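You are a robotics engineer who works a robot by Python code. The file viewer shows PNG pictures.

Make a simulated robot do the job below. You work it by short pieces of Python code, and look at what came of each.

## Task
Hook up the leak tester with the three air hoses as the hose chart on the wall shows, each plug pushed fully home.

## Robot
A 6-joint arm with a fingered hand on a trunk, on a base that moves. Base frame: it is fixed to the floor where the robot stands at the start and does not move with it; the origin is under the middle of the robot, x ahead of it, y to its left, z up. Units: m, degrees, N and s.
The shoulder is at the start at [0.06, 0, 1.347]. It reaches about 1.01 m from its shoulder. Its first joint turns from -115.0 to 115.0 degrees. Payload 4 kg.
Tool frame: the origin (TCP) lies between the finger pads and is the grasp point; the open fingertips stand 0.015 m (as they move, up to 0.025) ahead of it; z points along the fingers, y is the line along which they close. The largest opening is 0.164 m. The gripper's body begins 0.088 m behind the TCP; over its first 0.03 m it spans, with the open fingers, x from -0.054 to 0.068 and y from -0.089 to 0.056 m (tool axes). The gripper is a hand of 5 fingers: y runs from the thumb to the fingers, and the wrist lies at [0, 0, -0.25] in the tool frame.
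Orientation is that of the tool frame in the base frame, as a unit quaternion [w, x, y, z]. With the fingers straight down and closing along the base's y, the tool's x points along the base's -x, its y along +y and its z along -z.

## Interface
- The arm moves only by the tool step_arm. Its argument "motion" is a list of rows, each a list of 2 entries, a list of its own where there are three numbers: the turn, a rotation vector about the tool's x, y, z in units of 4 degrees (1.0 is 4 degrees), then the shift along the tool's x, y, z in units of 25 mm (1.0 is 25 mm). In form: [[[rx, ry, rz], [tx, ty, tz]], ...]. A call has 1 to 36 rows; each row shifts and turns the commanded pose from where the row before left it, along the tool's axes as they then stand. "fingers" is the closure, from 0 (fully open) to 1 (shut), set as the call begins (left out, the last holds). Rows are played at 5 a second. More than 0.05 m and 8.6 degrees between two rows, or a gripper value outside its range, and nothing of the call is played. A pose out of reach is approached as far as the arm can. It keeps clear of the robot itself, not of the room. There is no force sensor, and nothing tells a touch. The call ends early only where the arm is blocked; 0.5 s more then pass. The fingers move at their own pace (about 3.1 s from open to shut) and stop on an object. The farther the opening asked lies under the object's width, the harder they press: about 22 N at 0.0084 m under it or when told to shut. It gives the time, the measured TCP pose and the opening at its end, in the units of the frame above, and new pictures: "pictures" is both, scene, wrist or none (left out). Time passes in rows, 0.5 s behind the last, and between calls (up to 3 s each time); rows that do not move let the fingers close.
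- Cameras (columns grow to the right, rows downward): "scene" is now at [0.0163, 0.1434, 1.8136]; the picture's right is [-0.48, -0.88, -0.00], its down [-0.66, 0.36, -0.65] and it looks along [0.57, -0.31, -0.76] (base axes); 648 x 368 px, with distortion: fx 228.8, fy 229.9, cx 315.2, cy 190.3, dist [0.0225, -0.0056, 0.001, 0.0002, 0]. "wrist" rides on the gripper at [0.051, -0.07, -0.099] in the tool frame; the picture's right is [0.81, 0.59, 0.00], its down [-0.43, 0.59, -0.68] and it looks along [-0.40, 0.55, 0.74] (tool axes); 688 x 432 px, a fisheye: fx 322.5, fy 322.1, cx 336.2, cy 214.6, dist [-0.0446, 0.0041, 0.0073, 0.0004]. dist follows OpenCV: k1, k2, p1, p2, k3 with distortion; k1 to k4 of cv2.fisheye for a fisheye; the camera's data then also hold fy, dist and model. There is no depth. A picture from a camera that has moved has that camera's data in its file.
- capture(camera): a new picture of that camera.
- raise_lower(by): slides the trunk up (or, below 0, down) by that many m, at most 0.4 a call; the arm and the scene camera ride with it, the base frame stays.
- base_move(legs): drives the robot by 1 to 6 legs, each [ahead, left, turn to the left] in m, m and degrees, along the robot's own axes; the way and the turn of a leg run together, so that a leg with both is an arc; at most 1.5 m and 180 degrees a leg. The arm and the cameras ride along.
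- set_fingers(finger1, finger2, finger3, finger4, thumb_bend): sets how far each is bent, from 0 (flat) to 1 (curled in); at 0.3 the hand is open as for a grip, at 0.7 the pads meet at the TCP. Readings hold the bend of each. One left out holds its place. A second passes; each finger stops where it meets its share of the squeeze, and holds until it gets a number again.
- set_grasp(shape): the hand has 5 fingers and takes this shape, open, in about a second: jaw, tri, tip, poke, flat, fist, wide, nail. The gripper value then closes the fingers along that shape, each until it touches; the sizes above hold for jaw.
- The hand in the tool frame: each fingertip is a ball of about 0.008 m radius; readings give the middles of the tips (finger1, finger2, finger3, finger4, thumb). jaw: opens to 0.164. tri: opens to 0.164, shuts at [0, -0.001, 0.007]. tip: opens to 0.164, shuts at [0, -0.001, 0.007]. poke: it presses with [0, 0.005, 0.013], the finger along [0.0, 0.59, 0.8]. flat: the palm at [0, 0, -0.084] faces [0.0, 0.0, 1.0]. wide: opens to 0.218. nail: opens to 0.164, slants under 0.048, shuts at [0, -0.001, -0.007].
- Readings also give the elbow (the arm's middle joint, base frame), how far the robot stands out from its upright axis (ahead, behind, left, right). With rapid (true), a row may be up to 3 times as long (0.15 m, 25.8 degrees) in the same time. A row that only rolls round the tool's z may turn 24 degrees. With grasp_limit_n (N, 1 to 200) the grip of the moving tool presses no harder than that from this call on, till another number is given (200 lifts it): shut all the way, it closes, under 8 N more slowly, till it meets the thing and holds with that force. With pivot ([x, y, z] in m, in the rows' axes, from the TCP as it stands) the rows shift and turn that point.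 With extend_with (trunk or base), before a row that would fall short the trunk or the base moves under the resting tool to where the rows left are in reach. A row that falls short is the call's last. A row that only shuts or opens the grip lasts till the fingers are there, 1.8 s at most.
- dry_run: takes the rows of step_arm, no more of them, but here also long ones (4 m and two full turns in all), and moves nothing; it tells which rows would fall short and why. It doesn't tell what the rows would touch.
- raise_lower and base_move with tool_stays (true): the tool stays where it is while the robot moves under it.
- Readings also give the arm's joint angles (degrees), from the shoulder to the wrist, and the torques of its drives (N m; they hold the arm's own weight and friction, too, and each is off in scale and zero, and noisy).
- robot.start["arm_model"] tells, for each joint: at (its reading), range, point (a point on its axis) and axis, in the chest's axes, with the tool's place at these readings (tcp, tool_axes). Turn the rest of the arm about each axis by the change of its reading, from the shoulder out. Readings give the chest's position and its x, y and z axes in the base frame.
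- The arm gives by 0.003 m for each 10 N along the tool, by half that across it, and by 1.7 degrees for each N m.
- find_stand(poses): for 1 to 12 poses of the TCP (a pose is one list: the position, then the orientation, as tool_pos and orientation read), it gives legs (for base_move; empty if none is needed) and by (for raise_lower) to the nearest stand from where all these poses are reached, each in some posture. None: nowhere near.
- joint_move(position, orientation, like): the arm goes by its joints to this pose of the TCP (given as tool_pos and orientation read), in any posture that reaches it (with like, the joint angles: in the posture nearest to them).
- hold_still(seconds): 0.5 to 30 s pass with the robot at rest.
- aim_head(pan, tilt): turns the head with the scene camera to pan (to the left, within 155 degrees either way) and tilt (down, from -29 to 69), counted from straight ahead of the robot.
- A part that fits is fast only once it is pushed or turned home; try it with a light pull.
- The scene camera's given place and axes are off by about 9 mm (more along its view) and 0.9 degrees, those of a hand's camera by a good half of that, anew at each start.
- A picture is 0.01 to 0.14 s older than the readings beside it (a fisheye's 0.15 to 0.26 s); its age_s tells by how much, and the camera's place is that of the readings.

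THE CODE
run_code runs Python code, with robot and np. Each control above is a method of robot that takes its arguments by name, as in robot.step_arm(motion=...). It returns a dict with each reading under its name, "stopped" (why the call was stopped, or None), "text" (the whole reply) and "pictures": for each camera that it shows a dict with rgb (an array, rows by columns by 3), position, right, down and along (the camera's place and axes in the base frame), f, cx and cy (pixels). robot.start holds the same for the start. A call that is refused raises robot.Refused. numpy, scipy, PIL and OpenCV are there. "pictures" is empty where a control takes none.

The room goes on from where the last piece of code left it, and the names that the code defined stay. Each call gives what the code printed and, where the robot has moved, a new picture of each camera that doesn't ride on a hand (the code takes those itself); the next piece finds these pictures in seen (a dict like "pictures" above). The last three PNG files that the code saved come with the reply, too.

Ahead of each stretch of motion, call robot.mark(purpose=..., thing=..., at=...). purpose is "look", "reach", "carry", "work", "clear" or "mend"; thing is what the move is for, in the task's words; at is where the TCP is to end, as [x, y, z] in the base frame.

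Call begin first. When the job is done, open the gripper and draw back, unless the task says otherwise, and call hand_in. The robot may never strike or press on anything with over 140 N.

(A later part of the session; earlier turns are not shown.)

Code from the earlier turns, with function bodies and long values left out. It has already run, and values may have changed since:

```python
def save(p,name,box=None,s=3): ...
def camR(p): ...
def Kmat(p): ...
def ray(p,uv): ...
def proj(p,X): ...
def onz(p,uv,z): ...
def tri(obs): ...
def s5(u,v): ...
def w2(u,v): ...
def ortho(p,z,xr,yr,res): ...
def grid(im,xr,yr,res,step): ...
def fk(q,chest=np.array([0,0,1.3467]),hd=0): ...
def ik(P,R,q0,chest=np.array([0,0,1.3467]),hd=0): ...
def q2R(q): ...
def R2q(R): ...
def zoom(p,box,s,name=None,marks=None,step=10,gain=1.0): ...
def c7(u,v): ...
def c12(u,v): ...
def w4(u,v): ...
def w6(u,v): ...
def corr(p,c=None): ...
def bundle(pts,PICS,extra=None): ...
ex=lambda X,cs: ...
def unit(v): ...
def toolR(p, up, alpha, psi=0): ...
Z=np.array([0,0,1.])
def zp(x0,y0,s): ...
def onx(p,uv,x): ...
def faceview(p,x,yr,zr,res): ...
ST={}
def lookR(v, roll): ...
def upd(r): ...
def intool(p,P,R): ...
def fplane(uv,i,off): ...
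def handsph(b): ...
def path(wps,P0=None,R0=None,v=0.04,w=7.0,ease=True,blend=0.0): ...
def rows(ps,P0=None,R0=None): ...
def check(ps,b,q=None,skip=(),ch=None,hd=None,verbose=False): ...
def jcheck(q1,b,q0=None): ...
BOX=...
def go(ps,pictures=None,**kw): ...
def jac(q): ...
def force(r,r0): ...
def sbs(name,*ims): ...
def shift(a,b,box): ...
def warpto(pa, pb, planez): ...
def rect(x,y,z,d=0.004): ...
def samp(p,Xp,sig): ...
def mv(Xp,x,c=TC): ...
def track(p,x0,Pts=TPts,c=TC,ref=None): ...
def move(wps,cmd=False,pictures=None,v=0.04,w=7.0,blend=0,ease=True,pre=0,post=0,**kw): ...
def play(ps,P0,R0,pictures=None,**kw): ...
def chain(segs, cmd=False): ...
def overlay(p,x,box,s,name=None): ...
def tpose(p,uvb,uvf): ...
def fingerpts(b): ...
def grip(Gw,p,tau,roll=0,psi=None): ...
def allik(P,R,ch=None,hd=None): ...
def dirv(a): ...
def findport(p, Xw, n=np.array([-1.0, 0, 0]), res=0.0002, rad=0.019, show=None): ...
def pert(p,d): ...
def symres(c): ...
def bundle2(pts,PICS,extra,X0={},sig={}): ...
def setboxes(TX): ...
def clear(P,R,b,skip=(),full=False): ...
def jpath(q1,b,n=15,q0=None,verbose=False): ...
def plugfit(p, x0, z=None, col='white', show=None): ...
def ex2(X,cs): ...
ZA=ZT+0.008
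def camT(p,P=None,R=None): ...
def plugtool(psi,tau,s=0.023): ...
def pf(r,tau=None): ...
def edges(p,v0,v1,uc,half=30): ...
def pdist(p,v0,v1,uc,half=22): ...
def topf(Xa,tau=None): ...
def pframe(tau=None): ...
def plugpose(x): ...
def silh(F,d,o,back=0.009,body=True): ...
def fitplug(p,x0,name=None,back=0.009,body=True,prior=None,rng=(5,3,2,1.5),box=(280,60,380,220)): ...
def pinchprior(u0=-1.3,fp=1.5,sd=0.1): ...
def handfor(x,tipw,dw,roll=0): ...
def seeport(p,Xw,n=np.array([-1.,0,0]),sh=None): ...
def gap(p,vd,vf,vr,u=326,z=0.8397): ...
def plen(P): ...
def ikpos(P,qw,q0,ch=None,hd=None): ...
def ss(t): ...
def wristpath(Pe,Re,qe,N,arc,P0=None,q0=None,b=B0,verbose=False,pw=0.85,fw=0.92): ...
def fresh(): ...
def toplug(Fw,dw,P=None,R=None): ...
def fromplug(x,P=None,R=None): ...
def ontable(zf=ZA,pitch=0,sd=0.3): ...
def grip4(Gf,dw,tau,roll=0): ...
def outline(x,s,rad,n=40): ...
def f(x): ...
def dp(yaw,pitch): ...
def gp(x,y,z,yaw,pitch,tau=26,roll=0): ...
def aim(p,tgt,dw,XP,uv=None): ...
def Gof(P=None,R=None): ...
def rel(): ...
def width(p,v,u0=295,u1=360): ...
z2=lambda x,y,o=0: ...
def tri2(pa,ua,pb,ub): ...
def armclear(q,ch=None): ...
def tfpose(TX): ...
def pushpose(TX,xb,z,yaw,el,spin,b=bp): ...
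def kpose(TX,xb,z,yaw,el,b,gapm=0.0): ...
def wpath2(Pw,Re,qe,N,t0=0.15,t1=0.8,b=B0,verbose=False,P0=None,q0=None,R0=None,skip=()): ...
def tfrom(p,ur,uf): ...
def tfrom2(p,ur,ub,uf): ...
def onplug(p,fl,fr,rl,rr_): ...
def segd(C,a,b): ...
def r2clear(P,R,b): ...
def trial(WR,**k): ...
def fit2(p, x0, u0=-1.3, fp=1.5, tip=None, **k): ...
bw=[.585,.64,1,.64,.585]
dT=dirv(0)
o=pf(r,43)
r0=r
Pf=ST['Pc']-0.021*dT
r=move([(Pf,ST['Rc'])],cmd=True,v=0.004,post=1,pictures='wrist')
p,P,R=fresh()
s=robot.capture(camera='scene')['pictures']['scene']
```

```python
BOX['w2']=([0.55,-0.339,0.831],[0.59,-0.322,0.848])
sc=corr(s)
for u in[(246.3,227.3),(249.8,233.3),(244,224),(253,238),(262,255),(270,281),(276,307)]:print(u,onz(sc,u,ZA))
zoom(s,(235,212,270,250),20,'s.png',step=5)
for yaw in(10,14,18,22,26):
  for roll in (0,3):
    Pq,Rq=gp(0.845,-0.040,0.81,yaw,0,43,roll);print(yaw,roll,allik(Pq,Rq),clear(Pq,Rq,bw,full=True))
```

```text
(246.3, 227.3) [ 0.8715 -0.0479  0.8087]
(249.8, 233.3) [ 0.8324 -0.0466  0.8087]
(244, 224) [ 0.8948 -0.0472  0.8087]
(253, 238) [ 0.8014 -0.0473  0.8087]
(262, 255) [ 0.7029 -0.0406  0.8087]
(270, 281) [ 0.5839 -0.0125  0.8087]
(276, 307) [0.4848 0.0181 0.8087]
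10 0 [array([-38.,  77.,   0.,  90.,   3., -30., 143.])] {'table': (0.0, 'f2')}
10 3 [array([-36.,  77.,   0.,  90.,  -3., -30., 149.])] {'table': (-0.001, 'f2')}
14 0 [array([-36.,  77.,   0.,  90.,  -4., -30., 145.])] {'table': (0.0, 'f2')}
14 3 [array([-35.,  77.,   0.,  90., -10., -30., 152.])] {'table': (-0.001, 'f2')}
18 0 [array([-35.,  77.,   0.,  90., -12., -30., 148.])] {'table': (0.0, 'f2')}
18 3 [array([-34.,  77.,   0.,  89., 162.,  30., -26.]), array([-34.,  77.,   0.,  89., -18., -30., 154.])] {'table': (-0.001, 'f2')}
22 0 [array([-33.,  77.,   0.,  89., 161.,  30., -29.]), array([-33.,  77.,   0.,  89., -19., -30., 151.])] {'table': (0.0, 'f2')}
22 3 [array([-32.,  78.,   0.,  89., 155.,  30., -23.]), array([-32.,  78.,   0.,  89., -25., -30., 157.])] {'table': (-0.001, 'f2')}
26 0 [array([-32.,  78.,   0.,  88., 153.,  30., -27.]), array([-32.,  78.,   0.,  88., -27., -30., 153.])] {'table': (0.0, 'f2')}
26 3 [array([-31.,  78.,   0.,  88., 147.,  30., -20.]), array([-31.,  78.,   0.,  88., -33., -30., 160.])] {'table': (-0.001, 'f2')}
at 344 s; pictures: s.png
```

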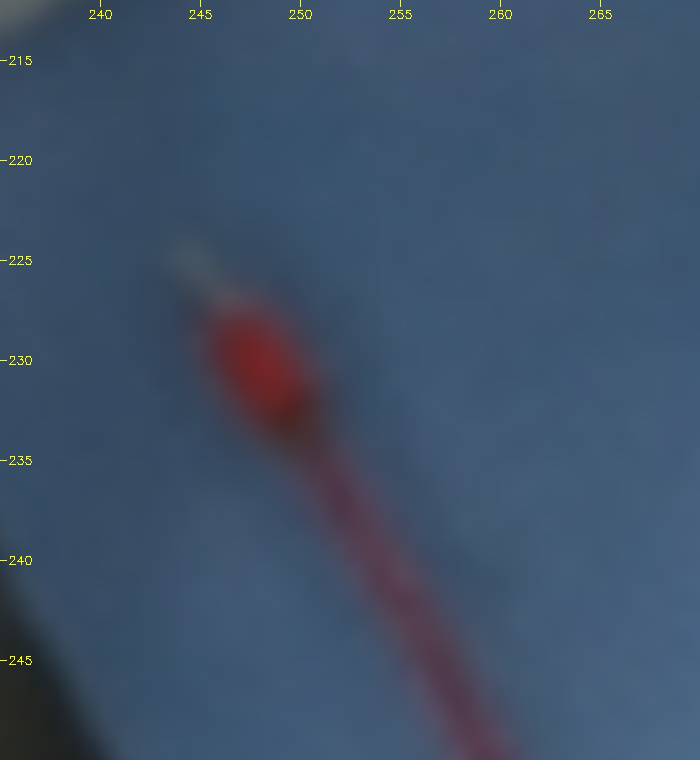

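```python
Ph,Rh=gp(0.850,-0.046,0.832,22,0,43,0)
WA=[gp(0.541,-0.329,0.885,2,0,43),gp(0.555,-0.27,0.93,12,-8,43),gp(0.63,-0.15,0.925,22,-6,43),gp(0.76,-0.075,0.87,24,0,43),(Ph,Rh)]
ps,P0,R0=chain([(WA,dict(v=0.03,w=5,blend=2))]);qh=check(ps,bw,verbose=True);print(robot.dry_run(motion=rows(ps,P0,R0))['text'][:300])
tC=np.array([0.803,-0.4845,0.8397])
for yaw,roll in[(0,0),(0,20),(0,30),(8,20),(8,30),(15,0),(15,15),(20,0),(20,10)]:
    out=[]
    for dx,b in[(0.064,[.585,.67,1,.67,.585]),(0.038,[.585,.67,1,.67,.585]),(0.057,[.635,.635,1,.635,.635]),(0.032,[.635,.68,1,.68,.635])]:
        Pq,Rq=grip(tC-dx*dirv(0),dirv(yaw),43,roll);out.append(clear(Pq,Rq,b))
    print(yaw,roll,out,allik(Pq,Rq))
```

```text
0 [ 0.5417 -0.329   0.8661] [ 19.  69.   0. 133. 145.  61. -53.] 0.0 (0.0069, 'w2', 'f2')
1 [ 0.5426 -0.3218  0.8873] [ 18.  65.   0. 136. 146.  59. -53.] 0.0 (0.015, 'tlow', 'f1')
2 [ 0.5461 -0.3068  0.9074] [ 15.  59.   0. 139. 146.  54. -52.] 0.0 (0.0248, 'tlow', 'f1')
3 [ 0.5525 -0.2859  0.9232] [ 10.  54.   0. 141. 146.  49. -50.] 0.0 (0.0326, 'tlow', 'f2')
4 [ 0.5623 -0.2626  0.9329] [  4.  50.   0. 142. 147.  45. -48.] 0.0 (0.0227, 'tup', 'f1')
5 [ 0.5753 -0.2384  0.9364] [ -1.  50.   0. 142. 149.  45. -46.] 0.0 (0.0092, 'tup', 'f1')
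6 [ 0.5903 -0.2137  0.9362] [ -6.  50.   0. 141. 151.  45. -45.] 0.0 (-0.0061, 'tup', 'f1')
7 [ 0.606  -0.1892  0.9349] [-11.  50.   0. 139. 153.  45. -43.] 0.0 (0.0044, 'tup', 'f1')
8 [ 0.6228 -0.1663  0.9323] [-16.  51.   0. 137. 154.  44. -42.] 0.0 (0.0003, 'tup', 'f2')
9 [ 0.6422 -0.1468  0.927 ] [-19.  52.   0. 134. 155.  43. -40.] 0.0 (-0.0008, 'tup', 'f2')
10 [ 0.6642 -0.1308  0.9187] [-22.  54.   0. 130. 156.  43. -39.] 0.0 (0.0132, 'tup', 'f2')
11 [ 0.6877 -0.1167  0.9089] [-24.  57.   0. 126. 157.  42. -38.] 0.0 (0.0252, 'tup', 'palm')
12 [ 0.7114 -0.103   0.8988] [-26.  59.   0. 122. 158.  42. -36.] 0.0 (0.0337, 'tup', 'palm')
13 [ 0.7353 -0.0896  0.8886] [-28.  62.   0. 117. 158.  41. -35.] 0.0 (0.0425, 'tup', 'palm')
14 [ 0.7597 -0.0775  0.8783] [-29.  65.   0. 112. 158.  40. -34.] 0.0 (0.0476, 'tank', 'wrist')
15 [ 0.7848 -0.0675  0.8676] [-30.  67.   0. 106. 159.  37. -33.] 0.0 (0.0492, 'table', 'f2')
16 [ 0.8097 -0.0591  0.8571] [-31.  70.   0. 101. 159.  34. -31.] 0.0 (0.0387, 'table', 'f2')
17 [ 0.8314 -0.0521  0.8479] [-32.  72.   0.  96. 159.  31. -30.] 0.0 (0.0295, 'table', 'f2')
18 [ 0.8492 -0.0463  0.8405] [-33.  74.   0.  91. 159.  29. -28.] 0.0 (0.022, 'table', 'f2')
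n 19 ikerr 0.0 dq 6 qend [-33.  74.   0.  91. 159.  29. -28.] clear (-0.0061, 'tup', 'f1', 6)
every row is in reach
fingertips at the last pose, as now bent (base frame): [[0.873, -0.053, 0.848], [0.86, -0.058, 0.835], [0.835, -0.053, 0.888], [0.852, -0.036, 0.836], [0.862, -0.028, 0.848]]
0 0 [(-0.0132, 'tlow', 'f4'), (-0.0132, 'tlow', 'f4'), (-0.0184, 'tlow', 'f4'), (-0.0121, 'tlow', 'f4')] [array([ 13.,  74.,   0.,  90., -54., -31., 164.]), array([ 13.,  74.,   0.,  90., 126.,  31., -16.])]
0 20 [(-0.0013, 'tlow', 'f4'), (-0.0013, 'tlow', 'f4'), (-0.0065, 'tlow', 'f4'), (0.0002, 'tlow', 'f4')] [array([19., 79.,  0., 79., 93., 41., 24.]), array([  19.,   79.,    0.,   79.,  -87.,  -41., -156.])]
0 30 [(0.0061, 'tlow', 'f4'), (0.0054, 'hbase', 'f1'), (0.0013, 'tlow', 'f4'), (0.0055, 'hbase', 'f1')] [array([21., 83.,  0., 71., 83., 49., 38.]), array([  21.,   83.,    0.,   71.,  -97.,  -49., -142.])]
8 20 [(0.0042, 'tlow', 'f4'), (0.0021, 'hbase', 'f1'), (-0.0006, 'tlow', 'f4'), (0.0033, 'hbase', 'f1')] [array([20., 81.,  0., 73., 81., 45., 29.]), array([  20.,   81.,    0.,   73.,  -99.,  -45., -151.])]
8 30 [(0.0115, 'tlow', 'f4'), (0.0018, 'hbase', 'f1'), (0.0071, 'tlow', 'f4'), (0.0031, 'hbase', 'f1')] [array([21., 86.,  0., 64., 73., 53., 43.]), array([  21.,   86.,    0.,   64., -107.,  -53., -137.])]
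15 0 [(-0.0018, 'tlow', 'f4'), (-0.0018, 'tlow', 'f4'), (-0.0065, 'tlow', 'f4'), (-0.0004, 'tlow', 'f4')] [array([17., 76.,  0., 82., 98., 35., -4.])]
15 15 [(0.0062, 'tlow', 'f4'), (-0.0, 'hbase', 'f1'), (0.0017, 'tlow', 'f4'), (0.0018, 'hbase', 'f1')] [array([19., 81.,  0., 71., 76., 45., 25.]), array([  19.,   81.,    0.,   71., -104.,  -45., -155.])]
20 0 [(-0.0003, 'tup', 'th'), (0.0003, 'hbase', 'f1'), (-0.0019, 'tlow', 'f4'), (0.0021, 'hbase', 'f1')] [array([17., 77.,  0., 80., 90., 37., -0.])]
20 10 [(0.0073, 'tlow', 'f4'), (-0.0009, 'hbase', 'f1'), (0.0031, 'tlow', 'f4'), (0.0009, 'hbase', 'f1')] [array([19., 80.,  0., 72., 75., 44., 19.]), array([  19.,   80.,    0.,   72., -105.,  -44., -161.])]
at 344 s; pictures: scene
```

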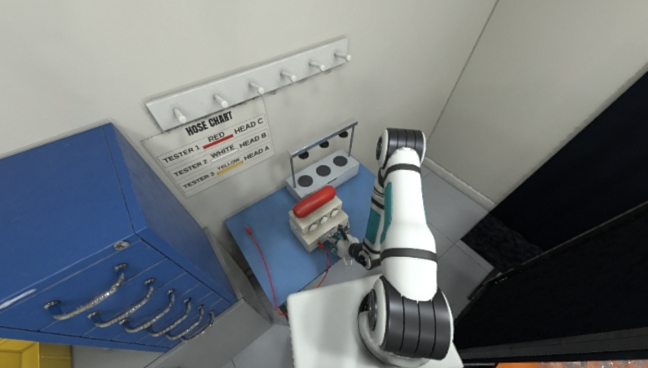

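```python
ST['TX']=np.array([-8.,26.5,0])
WA=[gp(0.540,-0.329,0.885,2,0,43),gp(0.535,-0.26,0.915,10,-8,43),gp(0.565,-0.14,0.905,19,-12,43),gp(0.66,-0.075,0.885,23,-5,43),gp(0.78,-0.055,0.86,24,0,43),(Ph,Rh)]
ps,P0,R0=chain([(WA,dict(v=0.03,w=5,blend=2))]);qh=check(ps,bw,verbose=True);print(robot.dry_run(motion=rows(ps,P0,R0))['text'][:300])
```

```text
0 [ 0.5409 -0.3287  0.866 ] [ 19.  69.   0. 133. 145.  61. -54.] 0.0 (0.0071, 'w2', 'f2')
1 [ 0.5394 -0.3201  0.8857] [ 18.  65.   0. 136. 146.  60. -54.] 0.0 (0.0174, 'tlow', 'f1')
2 [ 0.538  -0.3019  0.9024] [ 15.  60.   0. 140. 147.  56. -53.] 0.0 (0.0257, 'tlow', 'f1')
3 [ 0.5378 -0.2767  0.9134] [  9.  57.   0. 142. 149.  52. -52.] 0.0 (0.0324, 'tlow', 'f1')
4 [ 0.5402 -0.2491  0.9189] [  3.  54.   0. 144. 152.  50. -51.] 0.0 (0.0344, 'tlow', 'f1')
5 [ 0.5455 -0.2208  0.9197] [ -4.  54.   0. 144. 156.  49. -49.] 0.0 (0.0324, 'tlow', 'f1')
6 [ 0.5526 -0.1924  0.9178] [-11.  53.   0. 144. 159.  49. -47.] 0.0 (0.0289, 'tlow', 'f2')
7 [ 0.5616 -0.1651  0.9152] [-17.  53.   0. 143. 162.  47. -45.] 0.0 (0.0334, 'tlow', 'f2')
8 [ 0.5751 -0.141   0.9118] [-23.  53.   0. 141. 164.  44. -43.] 0.0 (0.0409, 'tlow', 'f2')
9 [ 0.5945 -0.1212  0.9074] [-26.  54.   0. 138. 164.  45. -41.] 1.5 (0.0458, 'tlow', 'f2')
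10 [ 0.6177 -0.1043  0.9024] [-28.  56.   0. 134. 164.  45. -40.] 2.0 (0.0494, 'tup', 'f2')
11 [ 0.6423 -0.0892  0.8972] [-30.  57.   0. 131. 164.  44. -39.] 1.9 (0.058, 'tup', 'f2')
12 [ 0.6681 -0.0775  0.8918] [-31.  59.   0. 126. 164.  44. -38.] 1.1 (0.0653, 'tup', 'f2')
13 [ 0.6956 -0.0698  0.886 ] [-32.  61.   0. 122. 164.  42. -37.] 0.2 (0.0661, 'tup', 'palm')
14 [ 0.7239 -0.0645  0.88  ] [-32.  63.   0. 117. 163.  41. -36.] 0.0 (0.0616, 'table', 'f2')
15 [ 0.7524 -0.0599  0.8736] [-32.  65.   0. 112. 162.  39. -34.] 0.0 (0.0552, 'table', 'f2')
16 [ 0.7805 -0.0556  0.866 ] [-32.  67.   0. 107. 160.  37. -33.] 0.0 (0.0476, 'table', 'f2')
17 [ 0.8073 -0.0518  0.8569] [-32.  70.   0. 101. 160.  34. -31.] 0.0 (0.0385, 'table', 'f2')
18 [ 0.8304 -0.0488  0.848 ] [-32.  72.   0.  96. 160.  31. -30.] 0.0 (0.0295, 'table', 'f2')
19 [ 0.8492 -0.0463  0.8405] [-33.  74.   0.  91. 159.  29. -28.] 0.0 (0.022, 'table', 'f2')
n 20 ikerr 2.0 dq 7 qend [-33.  74.   0.  91. 159.  29. -28.] clear (0.0071, 'w2', 'f2', 0)
every row is in reach
fingertips at the last pose, as now bent (base frame): [[0.873, -0.053, 0.848], [0.86, -0.058, 0.836], [0.835, -0.053, 0.889], [0.852, -0.036, 0.837], [0.862, -0.029, 0.848]]
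at 344 s; pictures: scene
```

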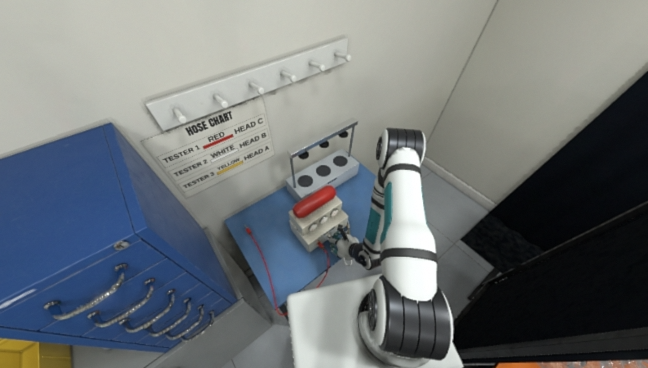

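```python
WA=[gp(0.540,-0.329,0.885,2,0,43),gp(0.537,-0.26,0.915,12,-8,43),gp(0.572,-0.15,0.905,23,-12,43),gp(0.665,-0.09,0.885,26,-5,43),gp(0.78,-0.06,0.86,25,0,43),(Ph,Rh)]
robot.mark(purpose='clear',thing='white hose plug in tester port 2',at=[float(x) for x in WA[0][0]])
r=upd(robot.set_fingers(finger1=0.585,finger2=0.635,finger4=0.635,thumb_bend=0.585));pf(r,43)
ps,P0,R0=chain([(WA,dict(v=0.03,w=5,blend=2))]);qh=check(ps,bw);t=robot.dry_run(motion=rows(ps,P0,R0))['text'];print(t[:60])
q=ST['q'];j5=[]
for a,b in ps:
    q,e=ik(a,b,q,ST['ch'],ST['hd']);j5.append(round(q[4]))
print(j5,[clear(a,b,bw)[0] for a,b in ps])
if t.startswith('every') and max(j5)<=161:
    robot.mark(purpose='reach',thing='free plug of the red hose',at=[float(x) for x in Ph])
    r=play(ps+[ps[-1]],P0,R0,pictures='wrist',grasp_limit_n=12);pf(r,43)
    p,P,R=fresh();print(P-ST['P']);ST['P']=(P+ST['P'])/2;zoom(p,(0,0,688,432),1.5,'w.png',step=50);zoom(p,(270,70,390,240),6,'z.png',step=10,gain=1.2)
```

```text
bend [0.58, 0.63, 1.0, 0.63, 0.58] sep 44.0 | f,l,u mm: f2 [-0.8 22.1 -1.3] f4 [ -0.5 -21.9  -0.5] f1 [22.9 19.8 20.7] th [ 23.9 -18.4  21.5]
n 20 ikerr 0.0 dq 6 qend [-33.  74.   0.  91. 159.  29. -28.] clear (0.007, 'w2', 'f2', 0)
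every row is in reach
fingertips at the last pose, as now be
[145, 146, 146, 147, 149, 152, 155, 157, 157, 159, 159, 159, 159, 159, 159, 158, 158, 159, 159, 159] [0.007, 0.0168, 0.0246, 0.0311, 0.0333, 0.0315, 0.024, 0.0241, 0.0315, 0.0323, 0.0341, 0.0419, 0.048, 0.0517, 0.0583, 0.0546, 0.0469, 0.038, 0.0293, 0.022]
t 349.5 stop None P [ 0.8485 -0.0471  0.8397] err mm [-0.7 -0.8 -0.8] deg [0.  0.3 0. ] q [-32.4  73.6   0.   91.8 158.7  29.  -28.1] 
   tq [0.09, -25.98, -0.21, -4.46, 0.14, 1.01, -0.22] bend [0.58, 0.63, 1.0, 0.63, 0.58] w 0.0235
bend [0.58, 0.63, 1.0, 0.63, 0.58] sep 43.3 | f,l,u mm: f2 [-0.8 22.1 -1.3] f4 [ -1.  -21.2  -0.8] f1 [22.9 19.8 20.7] th [ 23.9 -18.4  21.5]
[-0.0006  0.0007  0.0002]
at 349 s; pictures: scene, w.png, z.png
```

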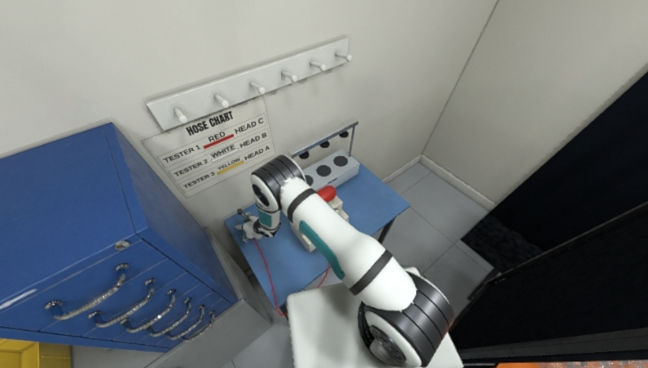

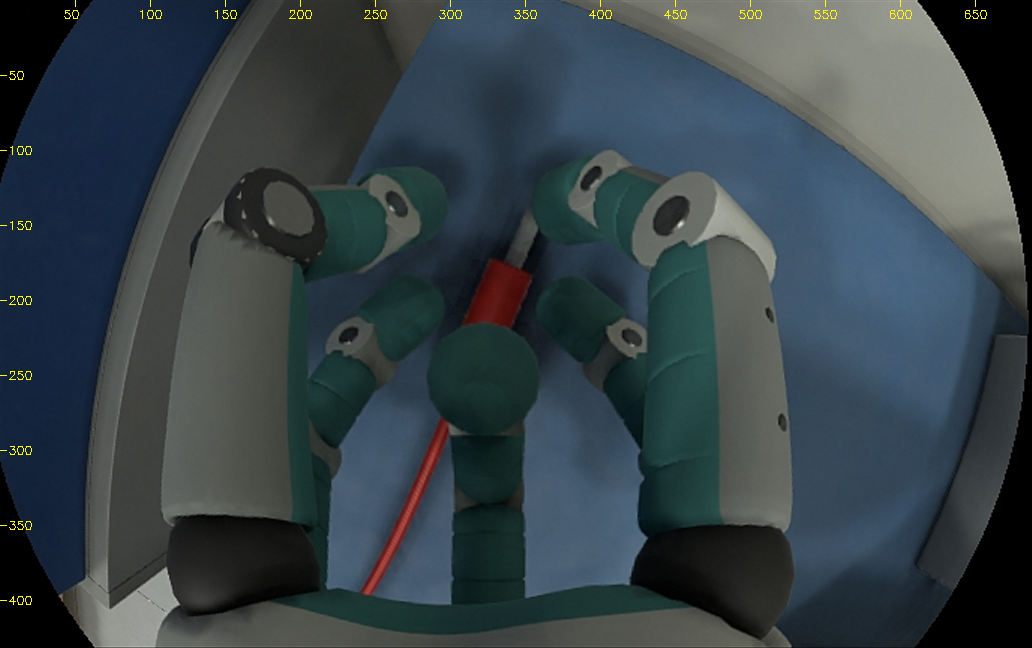

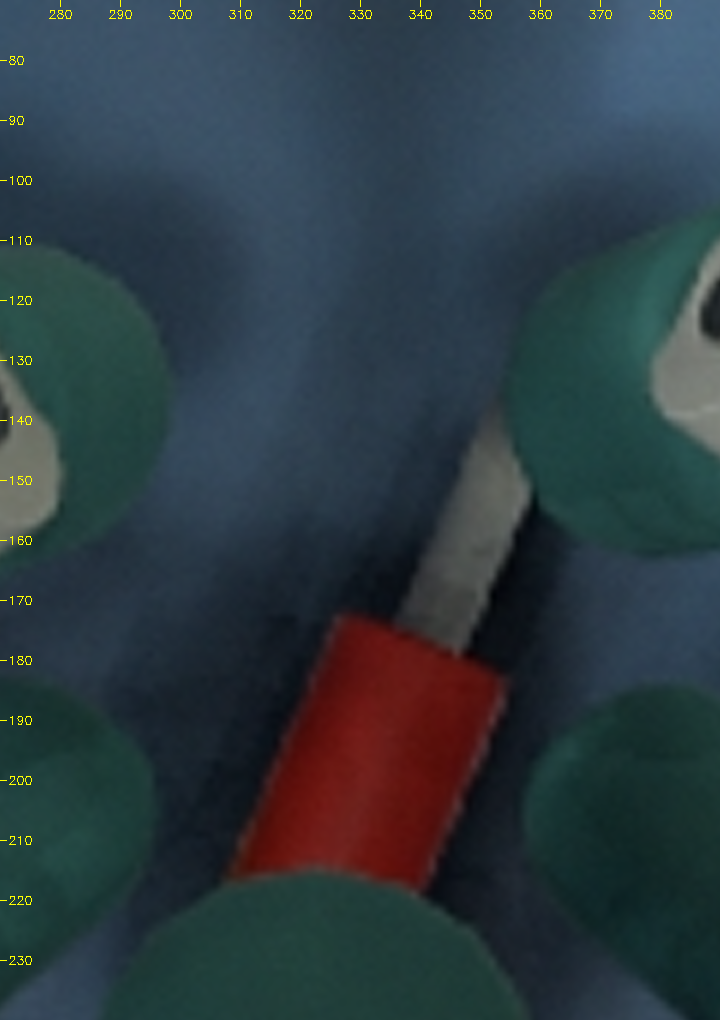

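```python
Fw,dd=onplug(p,(326.2,172.2),(355,183.5),(307.5,216.8),(341,218))
W=camT(p);a=onz(W,(326.2,172.2),ZA);b=onz(W,(307.5,216.8),ZA);c=onz(W,(355,183.5),ZA);d=onz(W,(341,218),ZA)
dd=unit(unit(a-b)+unit(c-d));print(np.degrees(np.arctan2(dd[1],dd[0])))
Gc=Fw-0.0185*dd+[0,0,0.001]
for yaw,roll in[(21,0),(20,1),(19,1.5),(18,2)]:
    Pg,Rg=grip(Gc,dirv(yaw),43,roll);print(yaw,roll,ik(Pg,Rg,ST['q'],ST['ch'],ST['hd']),clear(Pg,Rg,bw))
```

```text
front [ 0.8642 -0.0474  0.8087] dir -0.2 w 16.0
-0.12591036479625217
21 0 (array([-32.8038,  77.1923,   0.    ,  89.5544, 161.6735,  30.2414, -29.8891]), np.float64(5.082821773336902e-13)) (-0.0003, 'table', 'f2')
20 1 (array([-32.7631,  77.1994,   0.    ,  89.5407, 161.52  ,  30.2527, -28.3719]), np.float64(9.1511356639365e-12)) (-0.0006, 'table', 'f2')
19 1.5 (array([-32.915 ,  77.1868,   0.    ,  89.6031, 162.3783,  30.2676, -27.9378]), np.float64(2.3462343749919426e-12)) (-0.0008, 'table', 'f2')
18 2 (array([-33.0671,  77.1764,   0.    ,  89.6639, 163.2377,  30.2902, -27.5042]), np.float64(2.0898919015809966e-10)) (-0.0009, 'table', 'f2')
at 349 s; pictures: none, as the robot has not moved
```

```python
Pg,Rg=grip(Gc,dirv(19.5),43,1.2);Pm,Rm=grip(Gc+[0,0,0.011],dirv(20),43,1)
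robot.mark(purpose='reach',thing='free plug of the red hose',at=[float(x) for x in Pg])
r=move([(Pm,Rm),(Pg,Rg)],v=0.005,w=3,post=1,pictures='wrist');pf(r,43)
p,P,R=fresh();print(P-ST['P']);ST['P']=(P+ST['P'])/2
print(np.round(toplug(Fw,dd),1));x,_=fitplug(p,toplug(Fw,dd),'z.png',prior=ontable(),box=(280,80,380,235))
```

```text
t 351.3 stop None P [ 0.8463 -0.0463  0.8185] err mm [1.4 1.5 0.4] deg [-0.1 -0.3  0.1] q [-33.   77.    0.   89.6 162.4  30.3 -28.6] 
   tq [-0.46, -23.26, -0.44, -2.92, -0.01, 0.43, -0.16] bend [0.58, 0.63, 1.0, 0.64, 0.58] w 0.0235
bend [0.58, 0.63, 1.0, 0.64, 0.58] sep 42.5 | f,l,u mm: f2 [-1.2 21.2 -0. ] f4 [ -2.7 -21.3  -1. ] f1 [22.9 19.8 20.7] th [ 23.9 -18.4  21.5]
[-0.0007  0.0004 -0.0004]
[15.8  7.5 -1.1 19.7  0.1]
plug f,l,u,yaw,pitch [16.5  7.5 -1.3 19.5  1.5] sd [0.1 0.  0.3 0.2 0.4] tip [44.8 17.5 -0.5] rms 0.6
at 351 s; pictures: scene, z.png
```

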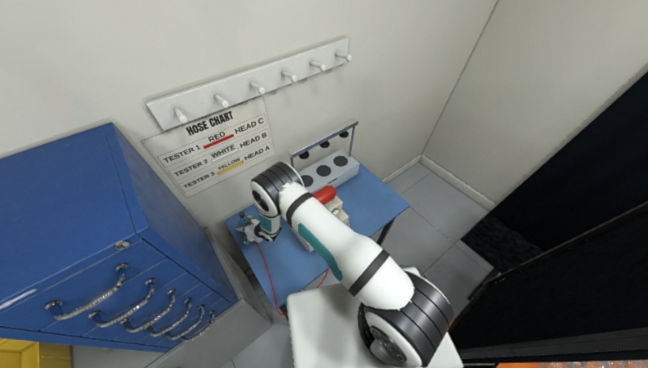

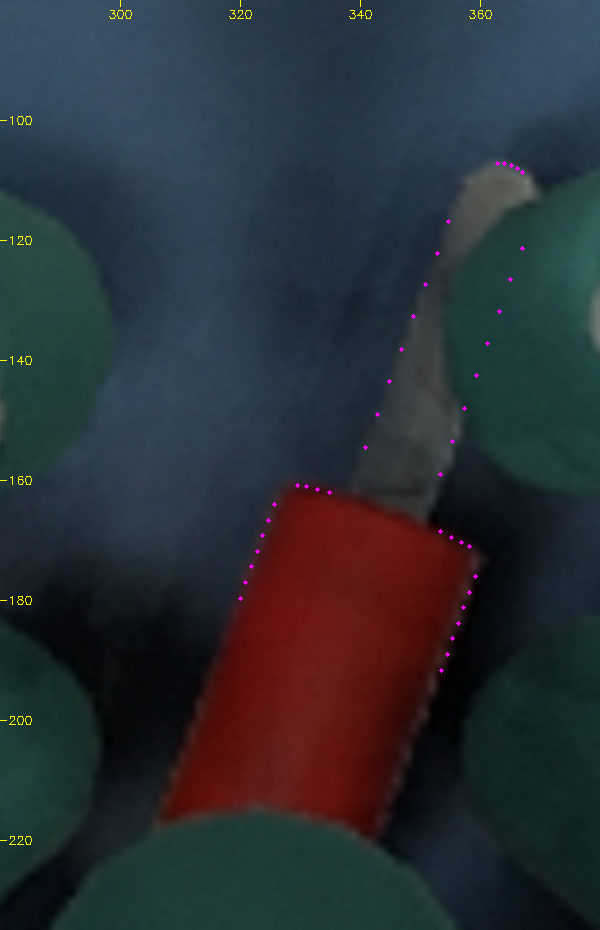

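```python
r=upd(robot.set_fingers(finger2=0.684,finger4=0.684));pf(r,43)
p,P,R=fresh();zoom(p,(270,70,390,240),6,'p.png',step=10,gain=1.2)
```

```text
bend [0.58, 0.67, 1.0, 0.65, 0.58] sep 32.5 | f,l,u mm: f2 [-1.2 14.6  0.5] f4 [ -1.8 -17.9  -0.4] f1 [22.9 19.8 20.7] th [ 23.9 -18.4  21.5]
at 353 s; pictures: scene, p.png
```

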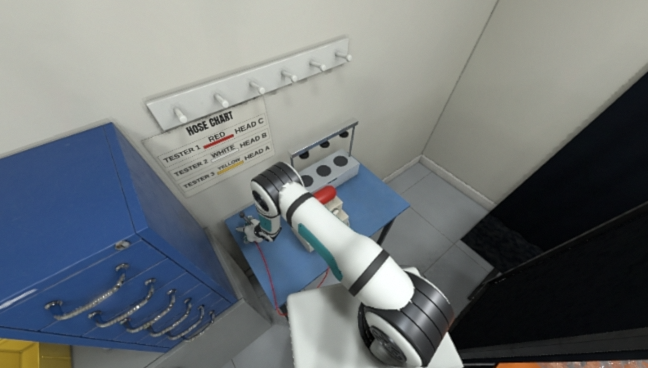

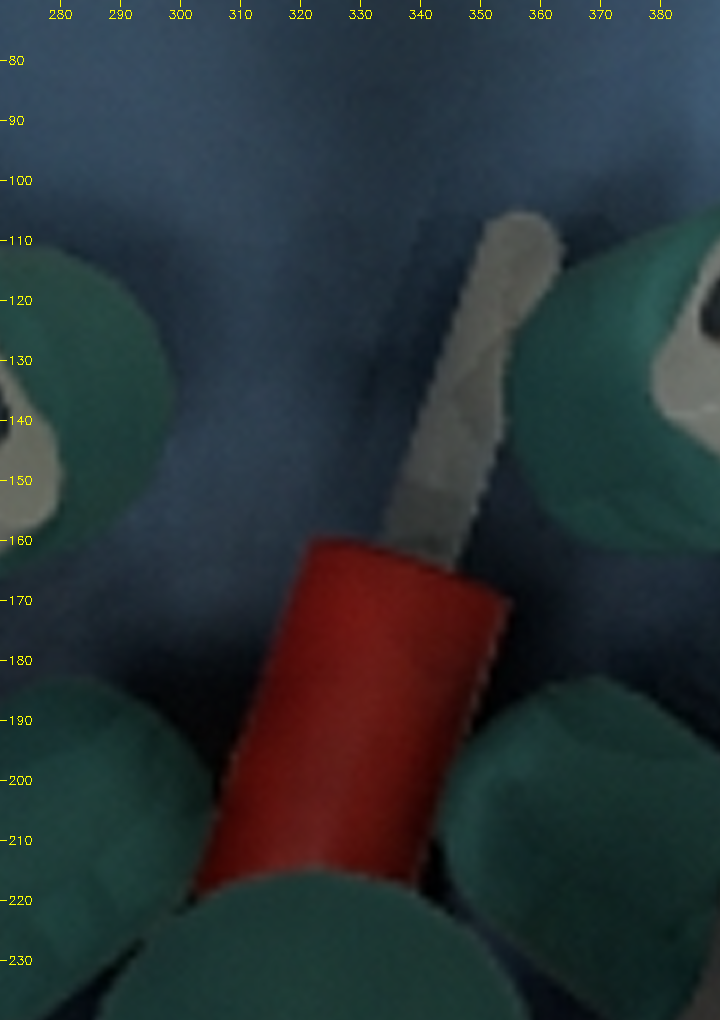

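```python
r=upd(robot.set_fingers(finger2=0.684,finger4=0.684));pf(r,43);print(r['joint torques'])
p,P,R=fresh();zoom(p,(270,70,390,240),6,'p.png',step=10,gain=1.2)
```

```text
bend [0.58, 0.67, 1.0, 0.65, 0.58] sep 27.8 | f,l,u mm: f2 [ 0.4 12.3 -1.4] f4 [  1.1 -15.4  -1.8] f1 [22.9 19.8 20.7] th [ 23.9 -18.4  21.5]
[0.82, -22.68, -0.2, -4.15, 0.06, 0.28, -0.17]
at 354 s; pictures: scene, p.png
```

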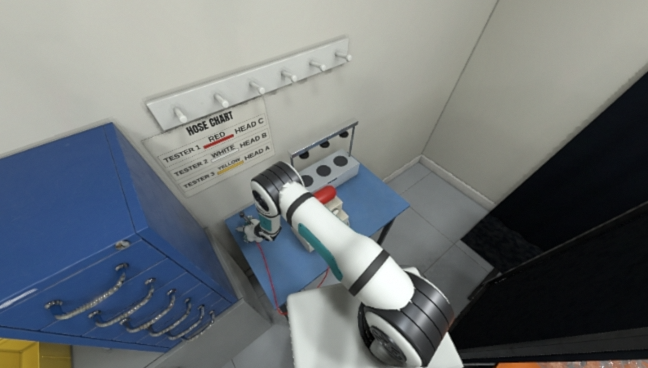

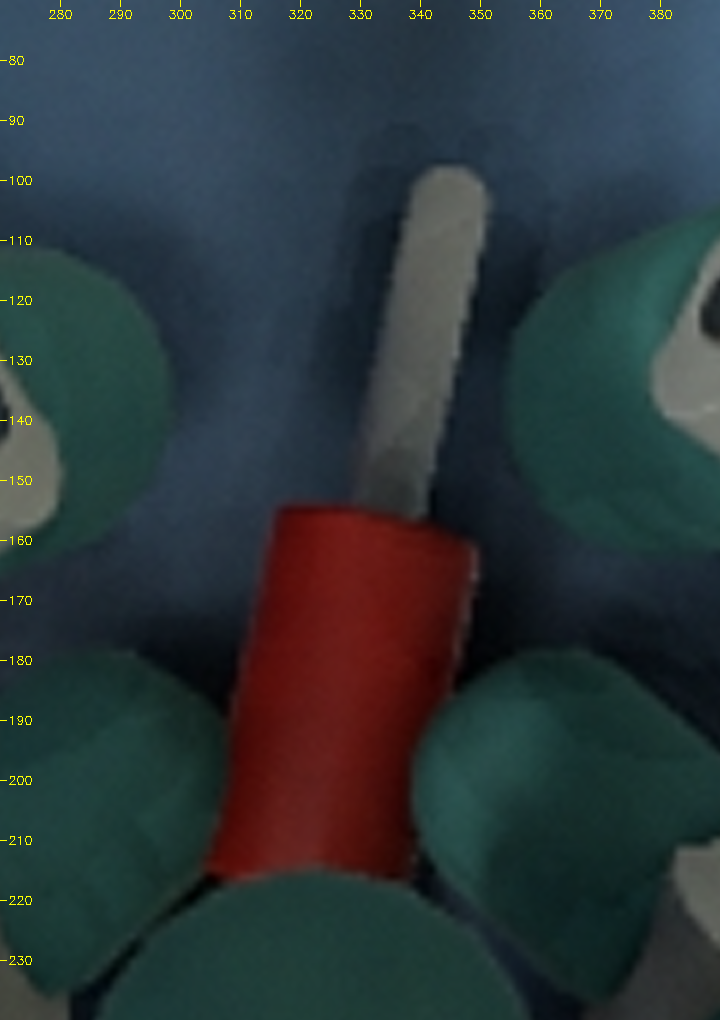

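```python
XP=fit2(p,[20,3,-1.5,11,0],u0=-1.5)
PC0,RC0=grip(tC-0.066*dirv(0),dirv(8),43,30)
robot.mark(purpose='carry',thing='red hose plug to head C',at=[float(x) for x in PC0])
ps,P0,R0=chain([([(ST['P']+[0,0,0.004],ST['R'])],dict(v=0.0015,ease=False)),([gp(0.845,-0.048,0.822,21,0,43,1),gp(0.825,-0.055,0.845,23,0,43)],dict(v=0.006,w=3,blend=1))])
check(ps,bw)
r=play(ps,P0,R0,pictures='wrist');pf(r,43)
p,P,R=fresh();XP=fit2(p,XP,u0=-1.5)
```

```text
plug f,l,u,yaw,pitch [20.3  2.9 -1.3 11.5  0.6] sd [0.  0.  0.1 0.2 0.2] tip [49.7  8.9 -1. ] rms 0.3
n 11 ikerr 0.0 dq 2 qend [-31.  71.   0.  98. 158.  32. -30.] clear (0.0029, 'table', 'f2', 0)
t 356.8 stop None P [ 0.827  -0.0551  0.8516] err mm [ 2.8  0.3 -1.9] deg [-0.   0.3 -0.1] q [-31.4  70.7   0.   97.6 158.2  31.9 -29.5] 
   tq [0.06, -24.98, -0.35, -4.18, 0.04, 0.96, -0.14] bend [0.58, 0.67, 1.0, 0.63, 0.58] w 0.0235
bend [0.58, 0.67, 1.0, 0.63, 0.58] sep 28.6 | f,l,u mm: f2 [-0.7 11.2 -1.4] f4 [ -0.1 -17.3  -3.7] f1 [22.9 19.8 20.7] th [ 23.9 -18.4  21.5]
plug f,l,u,yaw,pitch [18.2  1.3 -1.8 11.5 -1.1] sd [0.  0.1 0.1 0.2 0.2] tip [47.6  7.2 -2.4] rms 0.6
at 357 s; pictures: scene, z.png
```

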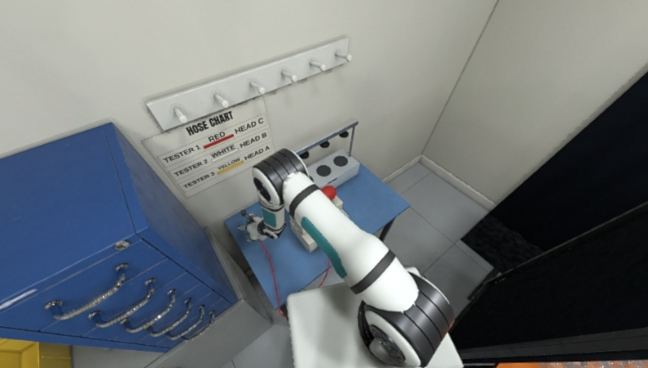

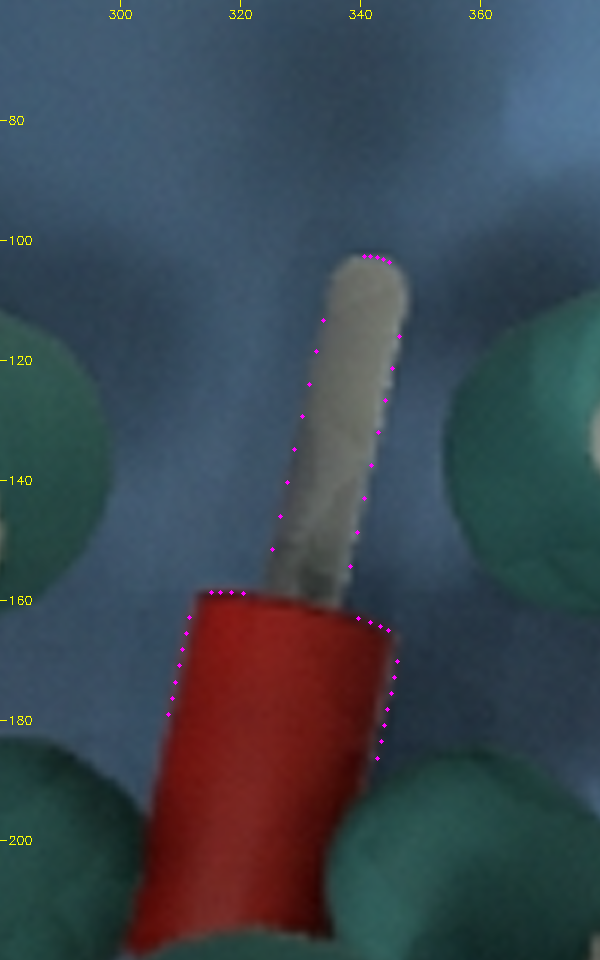

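```python
bc=[.585,.67,1,.64,.585]
W1=[gp(0.74,-0.075,0.857,25,0,43),gp(0.665,-0.095,0.868,26,-5,43),gp(0.60,-0.135,0.88,24,-10,43)]
W2=[gp(0.555,-0.175,0.89,20,-13,43),gp(0.523,-0.26,0.895,12,-9,43),gp(0.52,-0.37,0.892,8,-3,43),gp(0.535,-0.47,0.885,8,0,43,6),gp(0.58,-0.525,0.872,10,0,43,15)]
ps1,P0,R0=chain([(W1,dict(v=0.018,w=3.5,blend=2))]);q1=check(ps1,bc)
ps2=path(W2,*ps1[-1],v=0.018,w=3.5,blend=2);check(ps2,bc,q=q1)
t=robot.dry_run(motion=rows((ps1+ps2)[1::2],P0,R0))['text'];print(t[:200])
q=ST['q'];j5=[]
for a,b in ps1+ps2:
    q,e=ik(a,b,q,ST['ch'],ST['hd']);j5.append(round(q[4]))
print(j5)
if t.startswith('every') and max(j5)<=161:
    r=play(ps1,P0,R0,pictures='wrist');pf(r,43)
    p,P,R=fresh();XP=fit2(p,XP,u0=-2);zoom(p,(0,0,688,432),1.5,'w.png',step=50)
```

```text
n 15 ikerr 0.0 dq 3 qend [-21.  58.   0. 135. 158.  44. -44.] clear (0.0251, 'tlow', 'f2', 14)
n 26 ikerr 0.0 dq 8 qend [39. 69.  0. 97. 77. 47.  6.] clear (0.015, 'tlow', 'f1', 5)
every row is in reach
fingertips at the last pose, as now bent (base frame): [[0.597, -0.538, 0.889], [0.571, -0.529, 0.869], [0.555, -0.534, 0.928], [0.567, -0.5, 0.873], [0.591, -0.501, 0.899]]
[158, 158, 159, 159, 159, 158, 159, 159, 158, 158, 158, 159, 159, 159, 158, 158, 158, 158, 158, 157, 155, 153, 151, 149, 146, 143, 140, 136, 133, 130, 126, 121, 116, 110, 106, 101, 95, 90, 84, 79, 77]
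t 360.2 stop None P [ 0.5971 -0.1368  0.8865] err mm [-3.4 -2.  -2. ] deg [-0.2 -0.4  0. ] q [-21.2  57.9   0.  135.1 159.   45.2 -45. ] 
   tq [-0.19, -18.75, -0.46, 0.6, -0.01, 0.8, -0.2] bend [0.58, 0.67, 1.0, 0.63, 0.58] w 0.0235
bend [0.58, 0.67, 1.0, 0.63, 0.58] sep 28.4 | f,l,u mm: f2 [-2.7 11.  -2.1] f4 [ -0.1 -17.3  -3.7] f1 [22.9 19.8 20.7] th [ 23.9 -18.4  21.5]
plug f,l,u,yaw,pitch [18.3  0.9  0.3 10.4  7.8] sd [0.  0.1 0.1 0.2 0.3] tip [47.5  6.3  4.4] rms 0.6
at 360 s; pictures: scene, z.png, w.png
```

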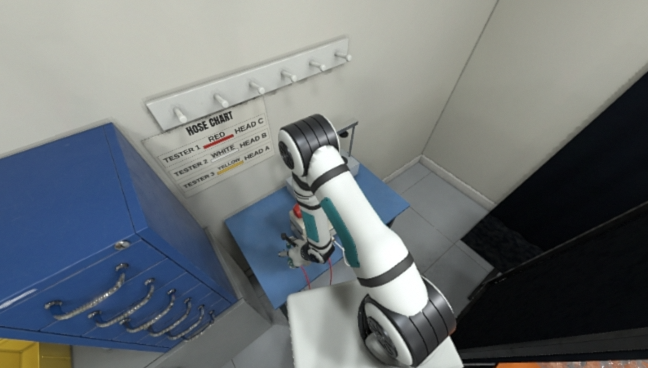

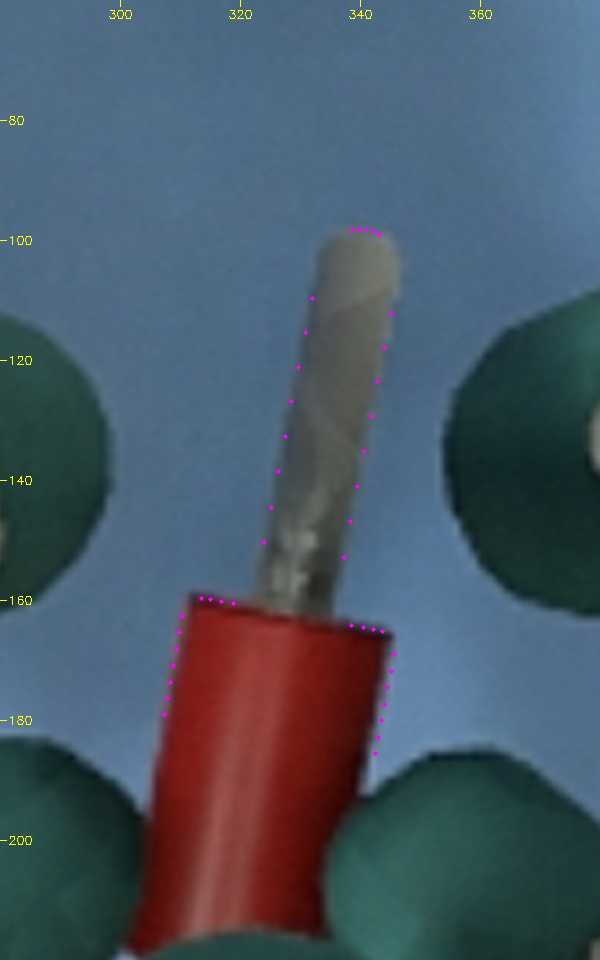

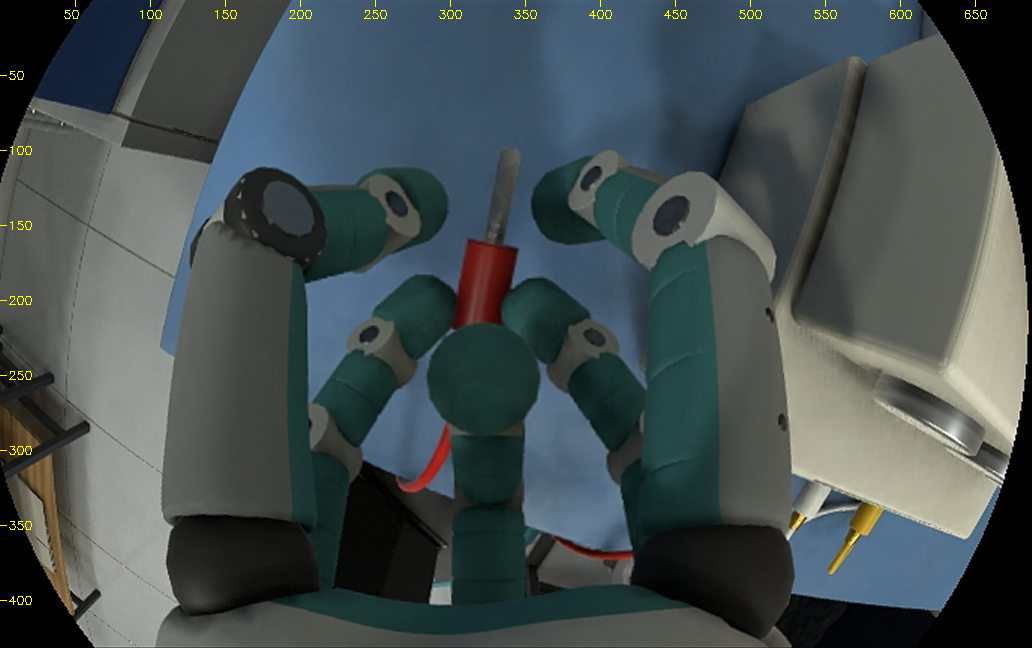

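```python
W2=[gp(0.555,-0.175,0.885,20,-13,43),gp(0.522,-0.26,0.89,12,-9,43),gp(0.52,-0.37,0.888,8,-4,43),gp(0.535,-0.47,0.88,8,-2,43,5),gp(0.58,-0.525,0.865,10,-2,43,12),gp(0.64,-0.535,0.852,11,-2,43,18)]
ps,P0,R0=chain([(W2,dict(v=0.018,w=3.5,blend=2))]);check(ps,bc);t=robot.dry_run(motion=rows(ps,P0,R0))['text'];print(t[:100]);print([clear(a,b,bc)[:2] for a,b in ps])
if t.startswith('every') and min(clear(a,b,bc)[0] for a,b in ps)>0.008:
    r=play(ps,P0,R0,pictures='wrist');pf(r,43)
    p,P,R=fresh();ST['P']=(P+ST['P'])/2;zoom(p,(0,0,688,432),1.5,'w.png',step=50);XP=fit2(p,XP,u0=-2)
```

```text
n 29 ikerr 0.0 dq 7 qend [33. 74.  0. 84. 71. 47. 20.] clear (0.0103, 'tlow', 'f1', 4)
every row is in reach
fingertips at the last pose, as now bent (base frame): [[0.668, -0.555, 0.865]
[(0.0203, 'tlow'), (0.0206, 'tlow'), (0.0229, 'tlow'), (0.02, 'tlow'), (0.0103, 'tlow'), (0.0135, 'tlow'), (0.0198, 'tlow'), (0.0259, 'tlow'), (0.0305, 'tlow'), (0.0328, 'tlow'), (0.0338, 'tlow'), (0.0345, 'tlow'), (0.0351, 'tlow'), (0.0354, 'y3'), (0.0317, 'y3'), (0.0305, 'y3'), (0.0287, 'y3'), (0.0278, 'y3'), (0.0267, 'tlow'), (0.0271, 'tlow'), (0.0218, 'tlow'), (0.0213, 'tlow'), (0.0284, 'tlow'), (0.0401, 'tlow'), (0.0478, 'tlow'), (0.0475, 'tlow'), (0.0453, 'table'), (0.0418, 'table'), (0.039, 'table')]
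t 366.7 stop None P [ 0.6409 -0.5386  0.8605] err mm [ 1.  -0.9  0.4] deg [ 0.1  0.1 -0.1] q [32.6 74.1  0.  84.8 71.5 47.  19.9] 
   tq [0.53, -25.87, -0.39, -5.22, 0.45, 0.78, -0.21] bend [0.58, 0.68, 1.0, 0.66, 0.58] w 0.0235
bend [0.58, 0.68, 1.0, 0.66, 0.58] sep 26.2 | f,l,u mm: f2 [ 1.5 11.4  1.5] f4 [ -1.4 -14.4  -2.1] f1 [22.9 19.8 20.7] th [ 23.9 -18.4  21.5]
plug f,l,u,yaw,pitch [17.4  1.8  0.5 12.5  9. ] sd [0.2 0.2 0.5 0.9 1.7] tip [46.4  8.2  5.2] rms 0.1
at 367 s; pictures: scene, w.png, z.png
```

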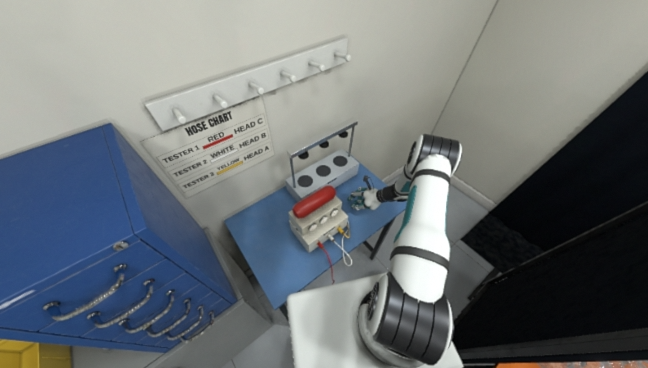

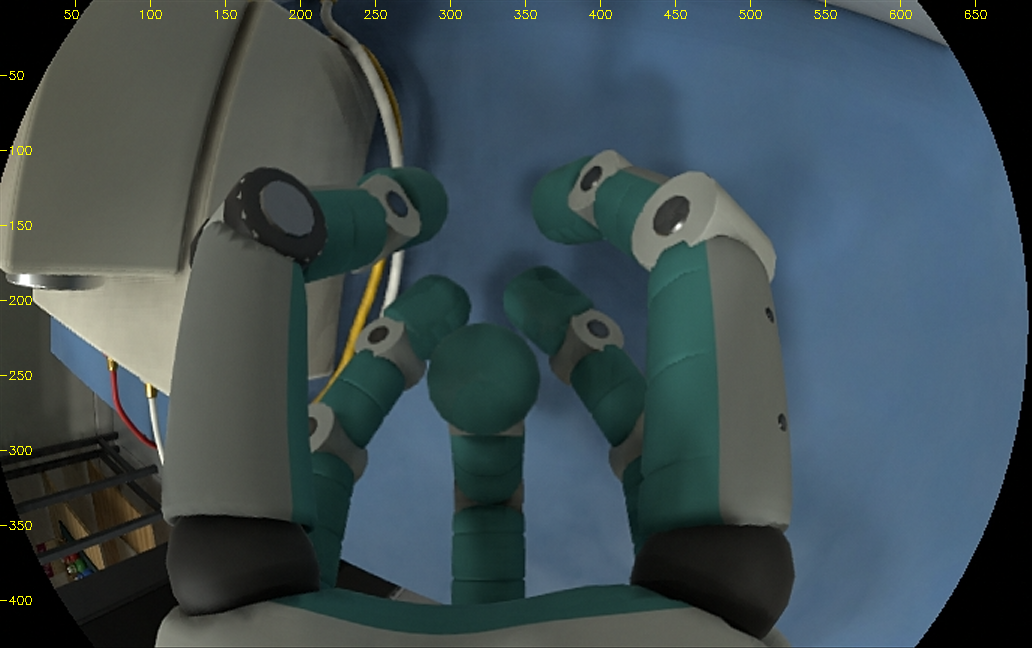

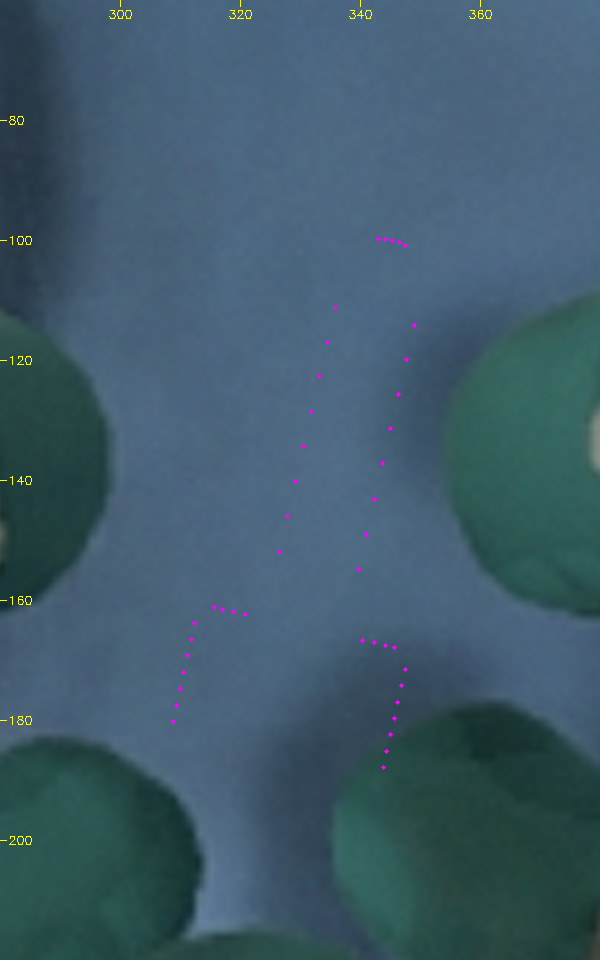

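```python
s=robot.capture(camera='scene')['pictures']['scene'];zoom(s,(280,200,400,310),8,'s.png',step=10,gain=1.2)
zoom(p,(20,200,180,360),6,'w.png',step=20,gain=1.6)
sc=corr(s);print(sc['position'],ST['ch'],ST['hd'],ST['r']['text'])
```

```text
[ 0.2413 -0.0041  1.8024] [ 0.1522 -0.1503  1.3446] -25.188925333001237 time: 366.7
tool_pos: [0.6409, -0.5386, 0.8605]
orientation: [-0.308, 0.839, -0.396, 0.213]
gripper_width: 0.0235
shape: fingers
bend: [0.58, 0.68, 1.0, 0.66, 0.58]
fingertips: [[0.0312, -0.0092, 0.0073], [0.0075, 0.0091, 0.0067], [0.012, -0.017, -0.0464], [-0.0161, -0.0023, 0.0074], [0.001, -0.0327, 0.0074]]
joint angles: [32.6, 74.1, 0.0, 84.8, 71.5, 47.0, 19.9]
joint torques: [0.53, -25.87, -0.39, -5.22, 0.45, 0.78, -0.21]
elbow: [0.3919, -0.4706, 1.4021]
joints allow a turn about the tool's z of: [150.0, -190.0]
trunk travel left (down, up): [-0.875, 0.115]
robot x, y, heading: [0.1528, -0.151, -25.3]
stands out: [0.663, 0.327, 0.315, 0.348]
chest position: [0.1522, -0.1503, 1.3446]
chest axes: [[0.9049, -0.4256, -0.0018], [0.4256, 0.9049, 0.0003], [0.0015, -0.0011, 1.0]]
head pan, tilt: [-12.1, 54.0]
at 367 s; pictures: s.png, w.png
```

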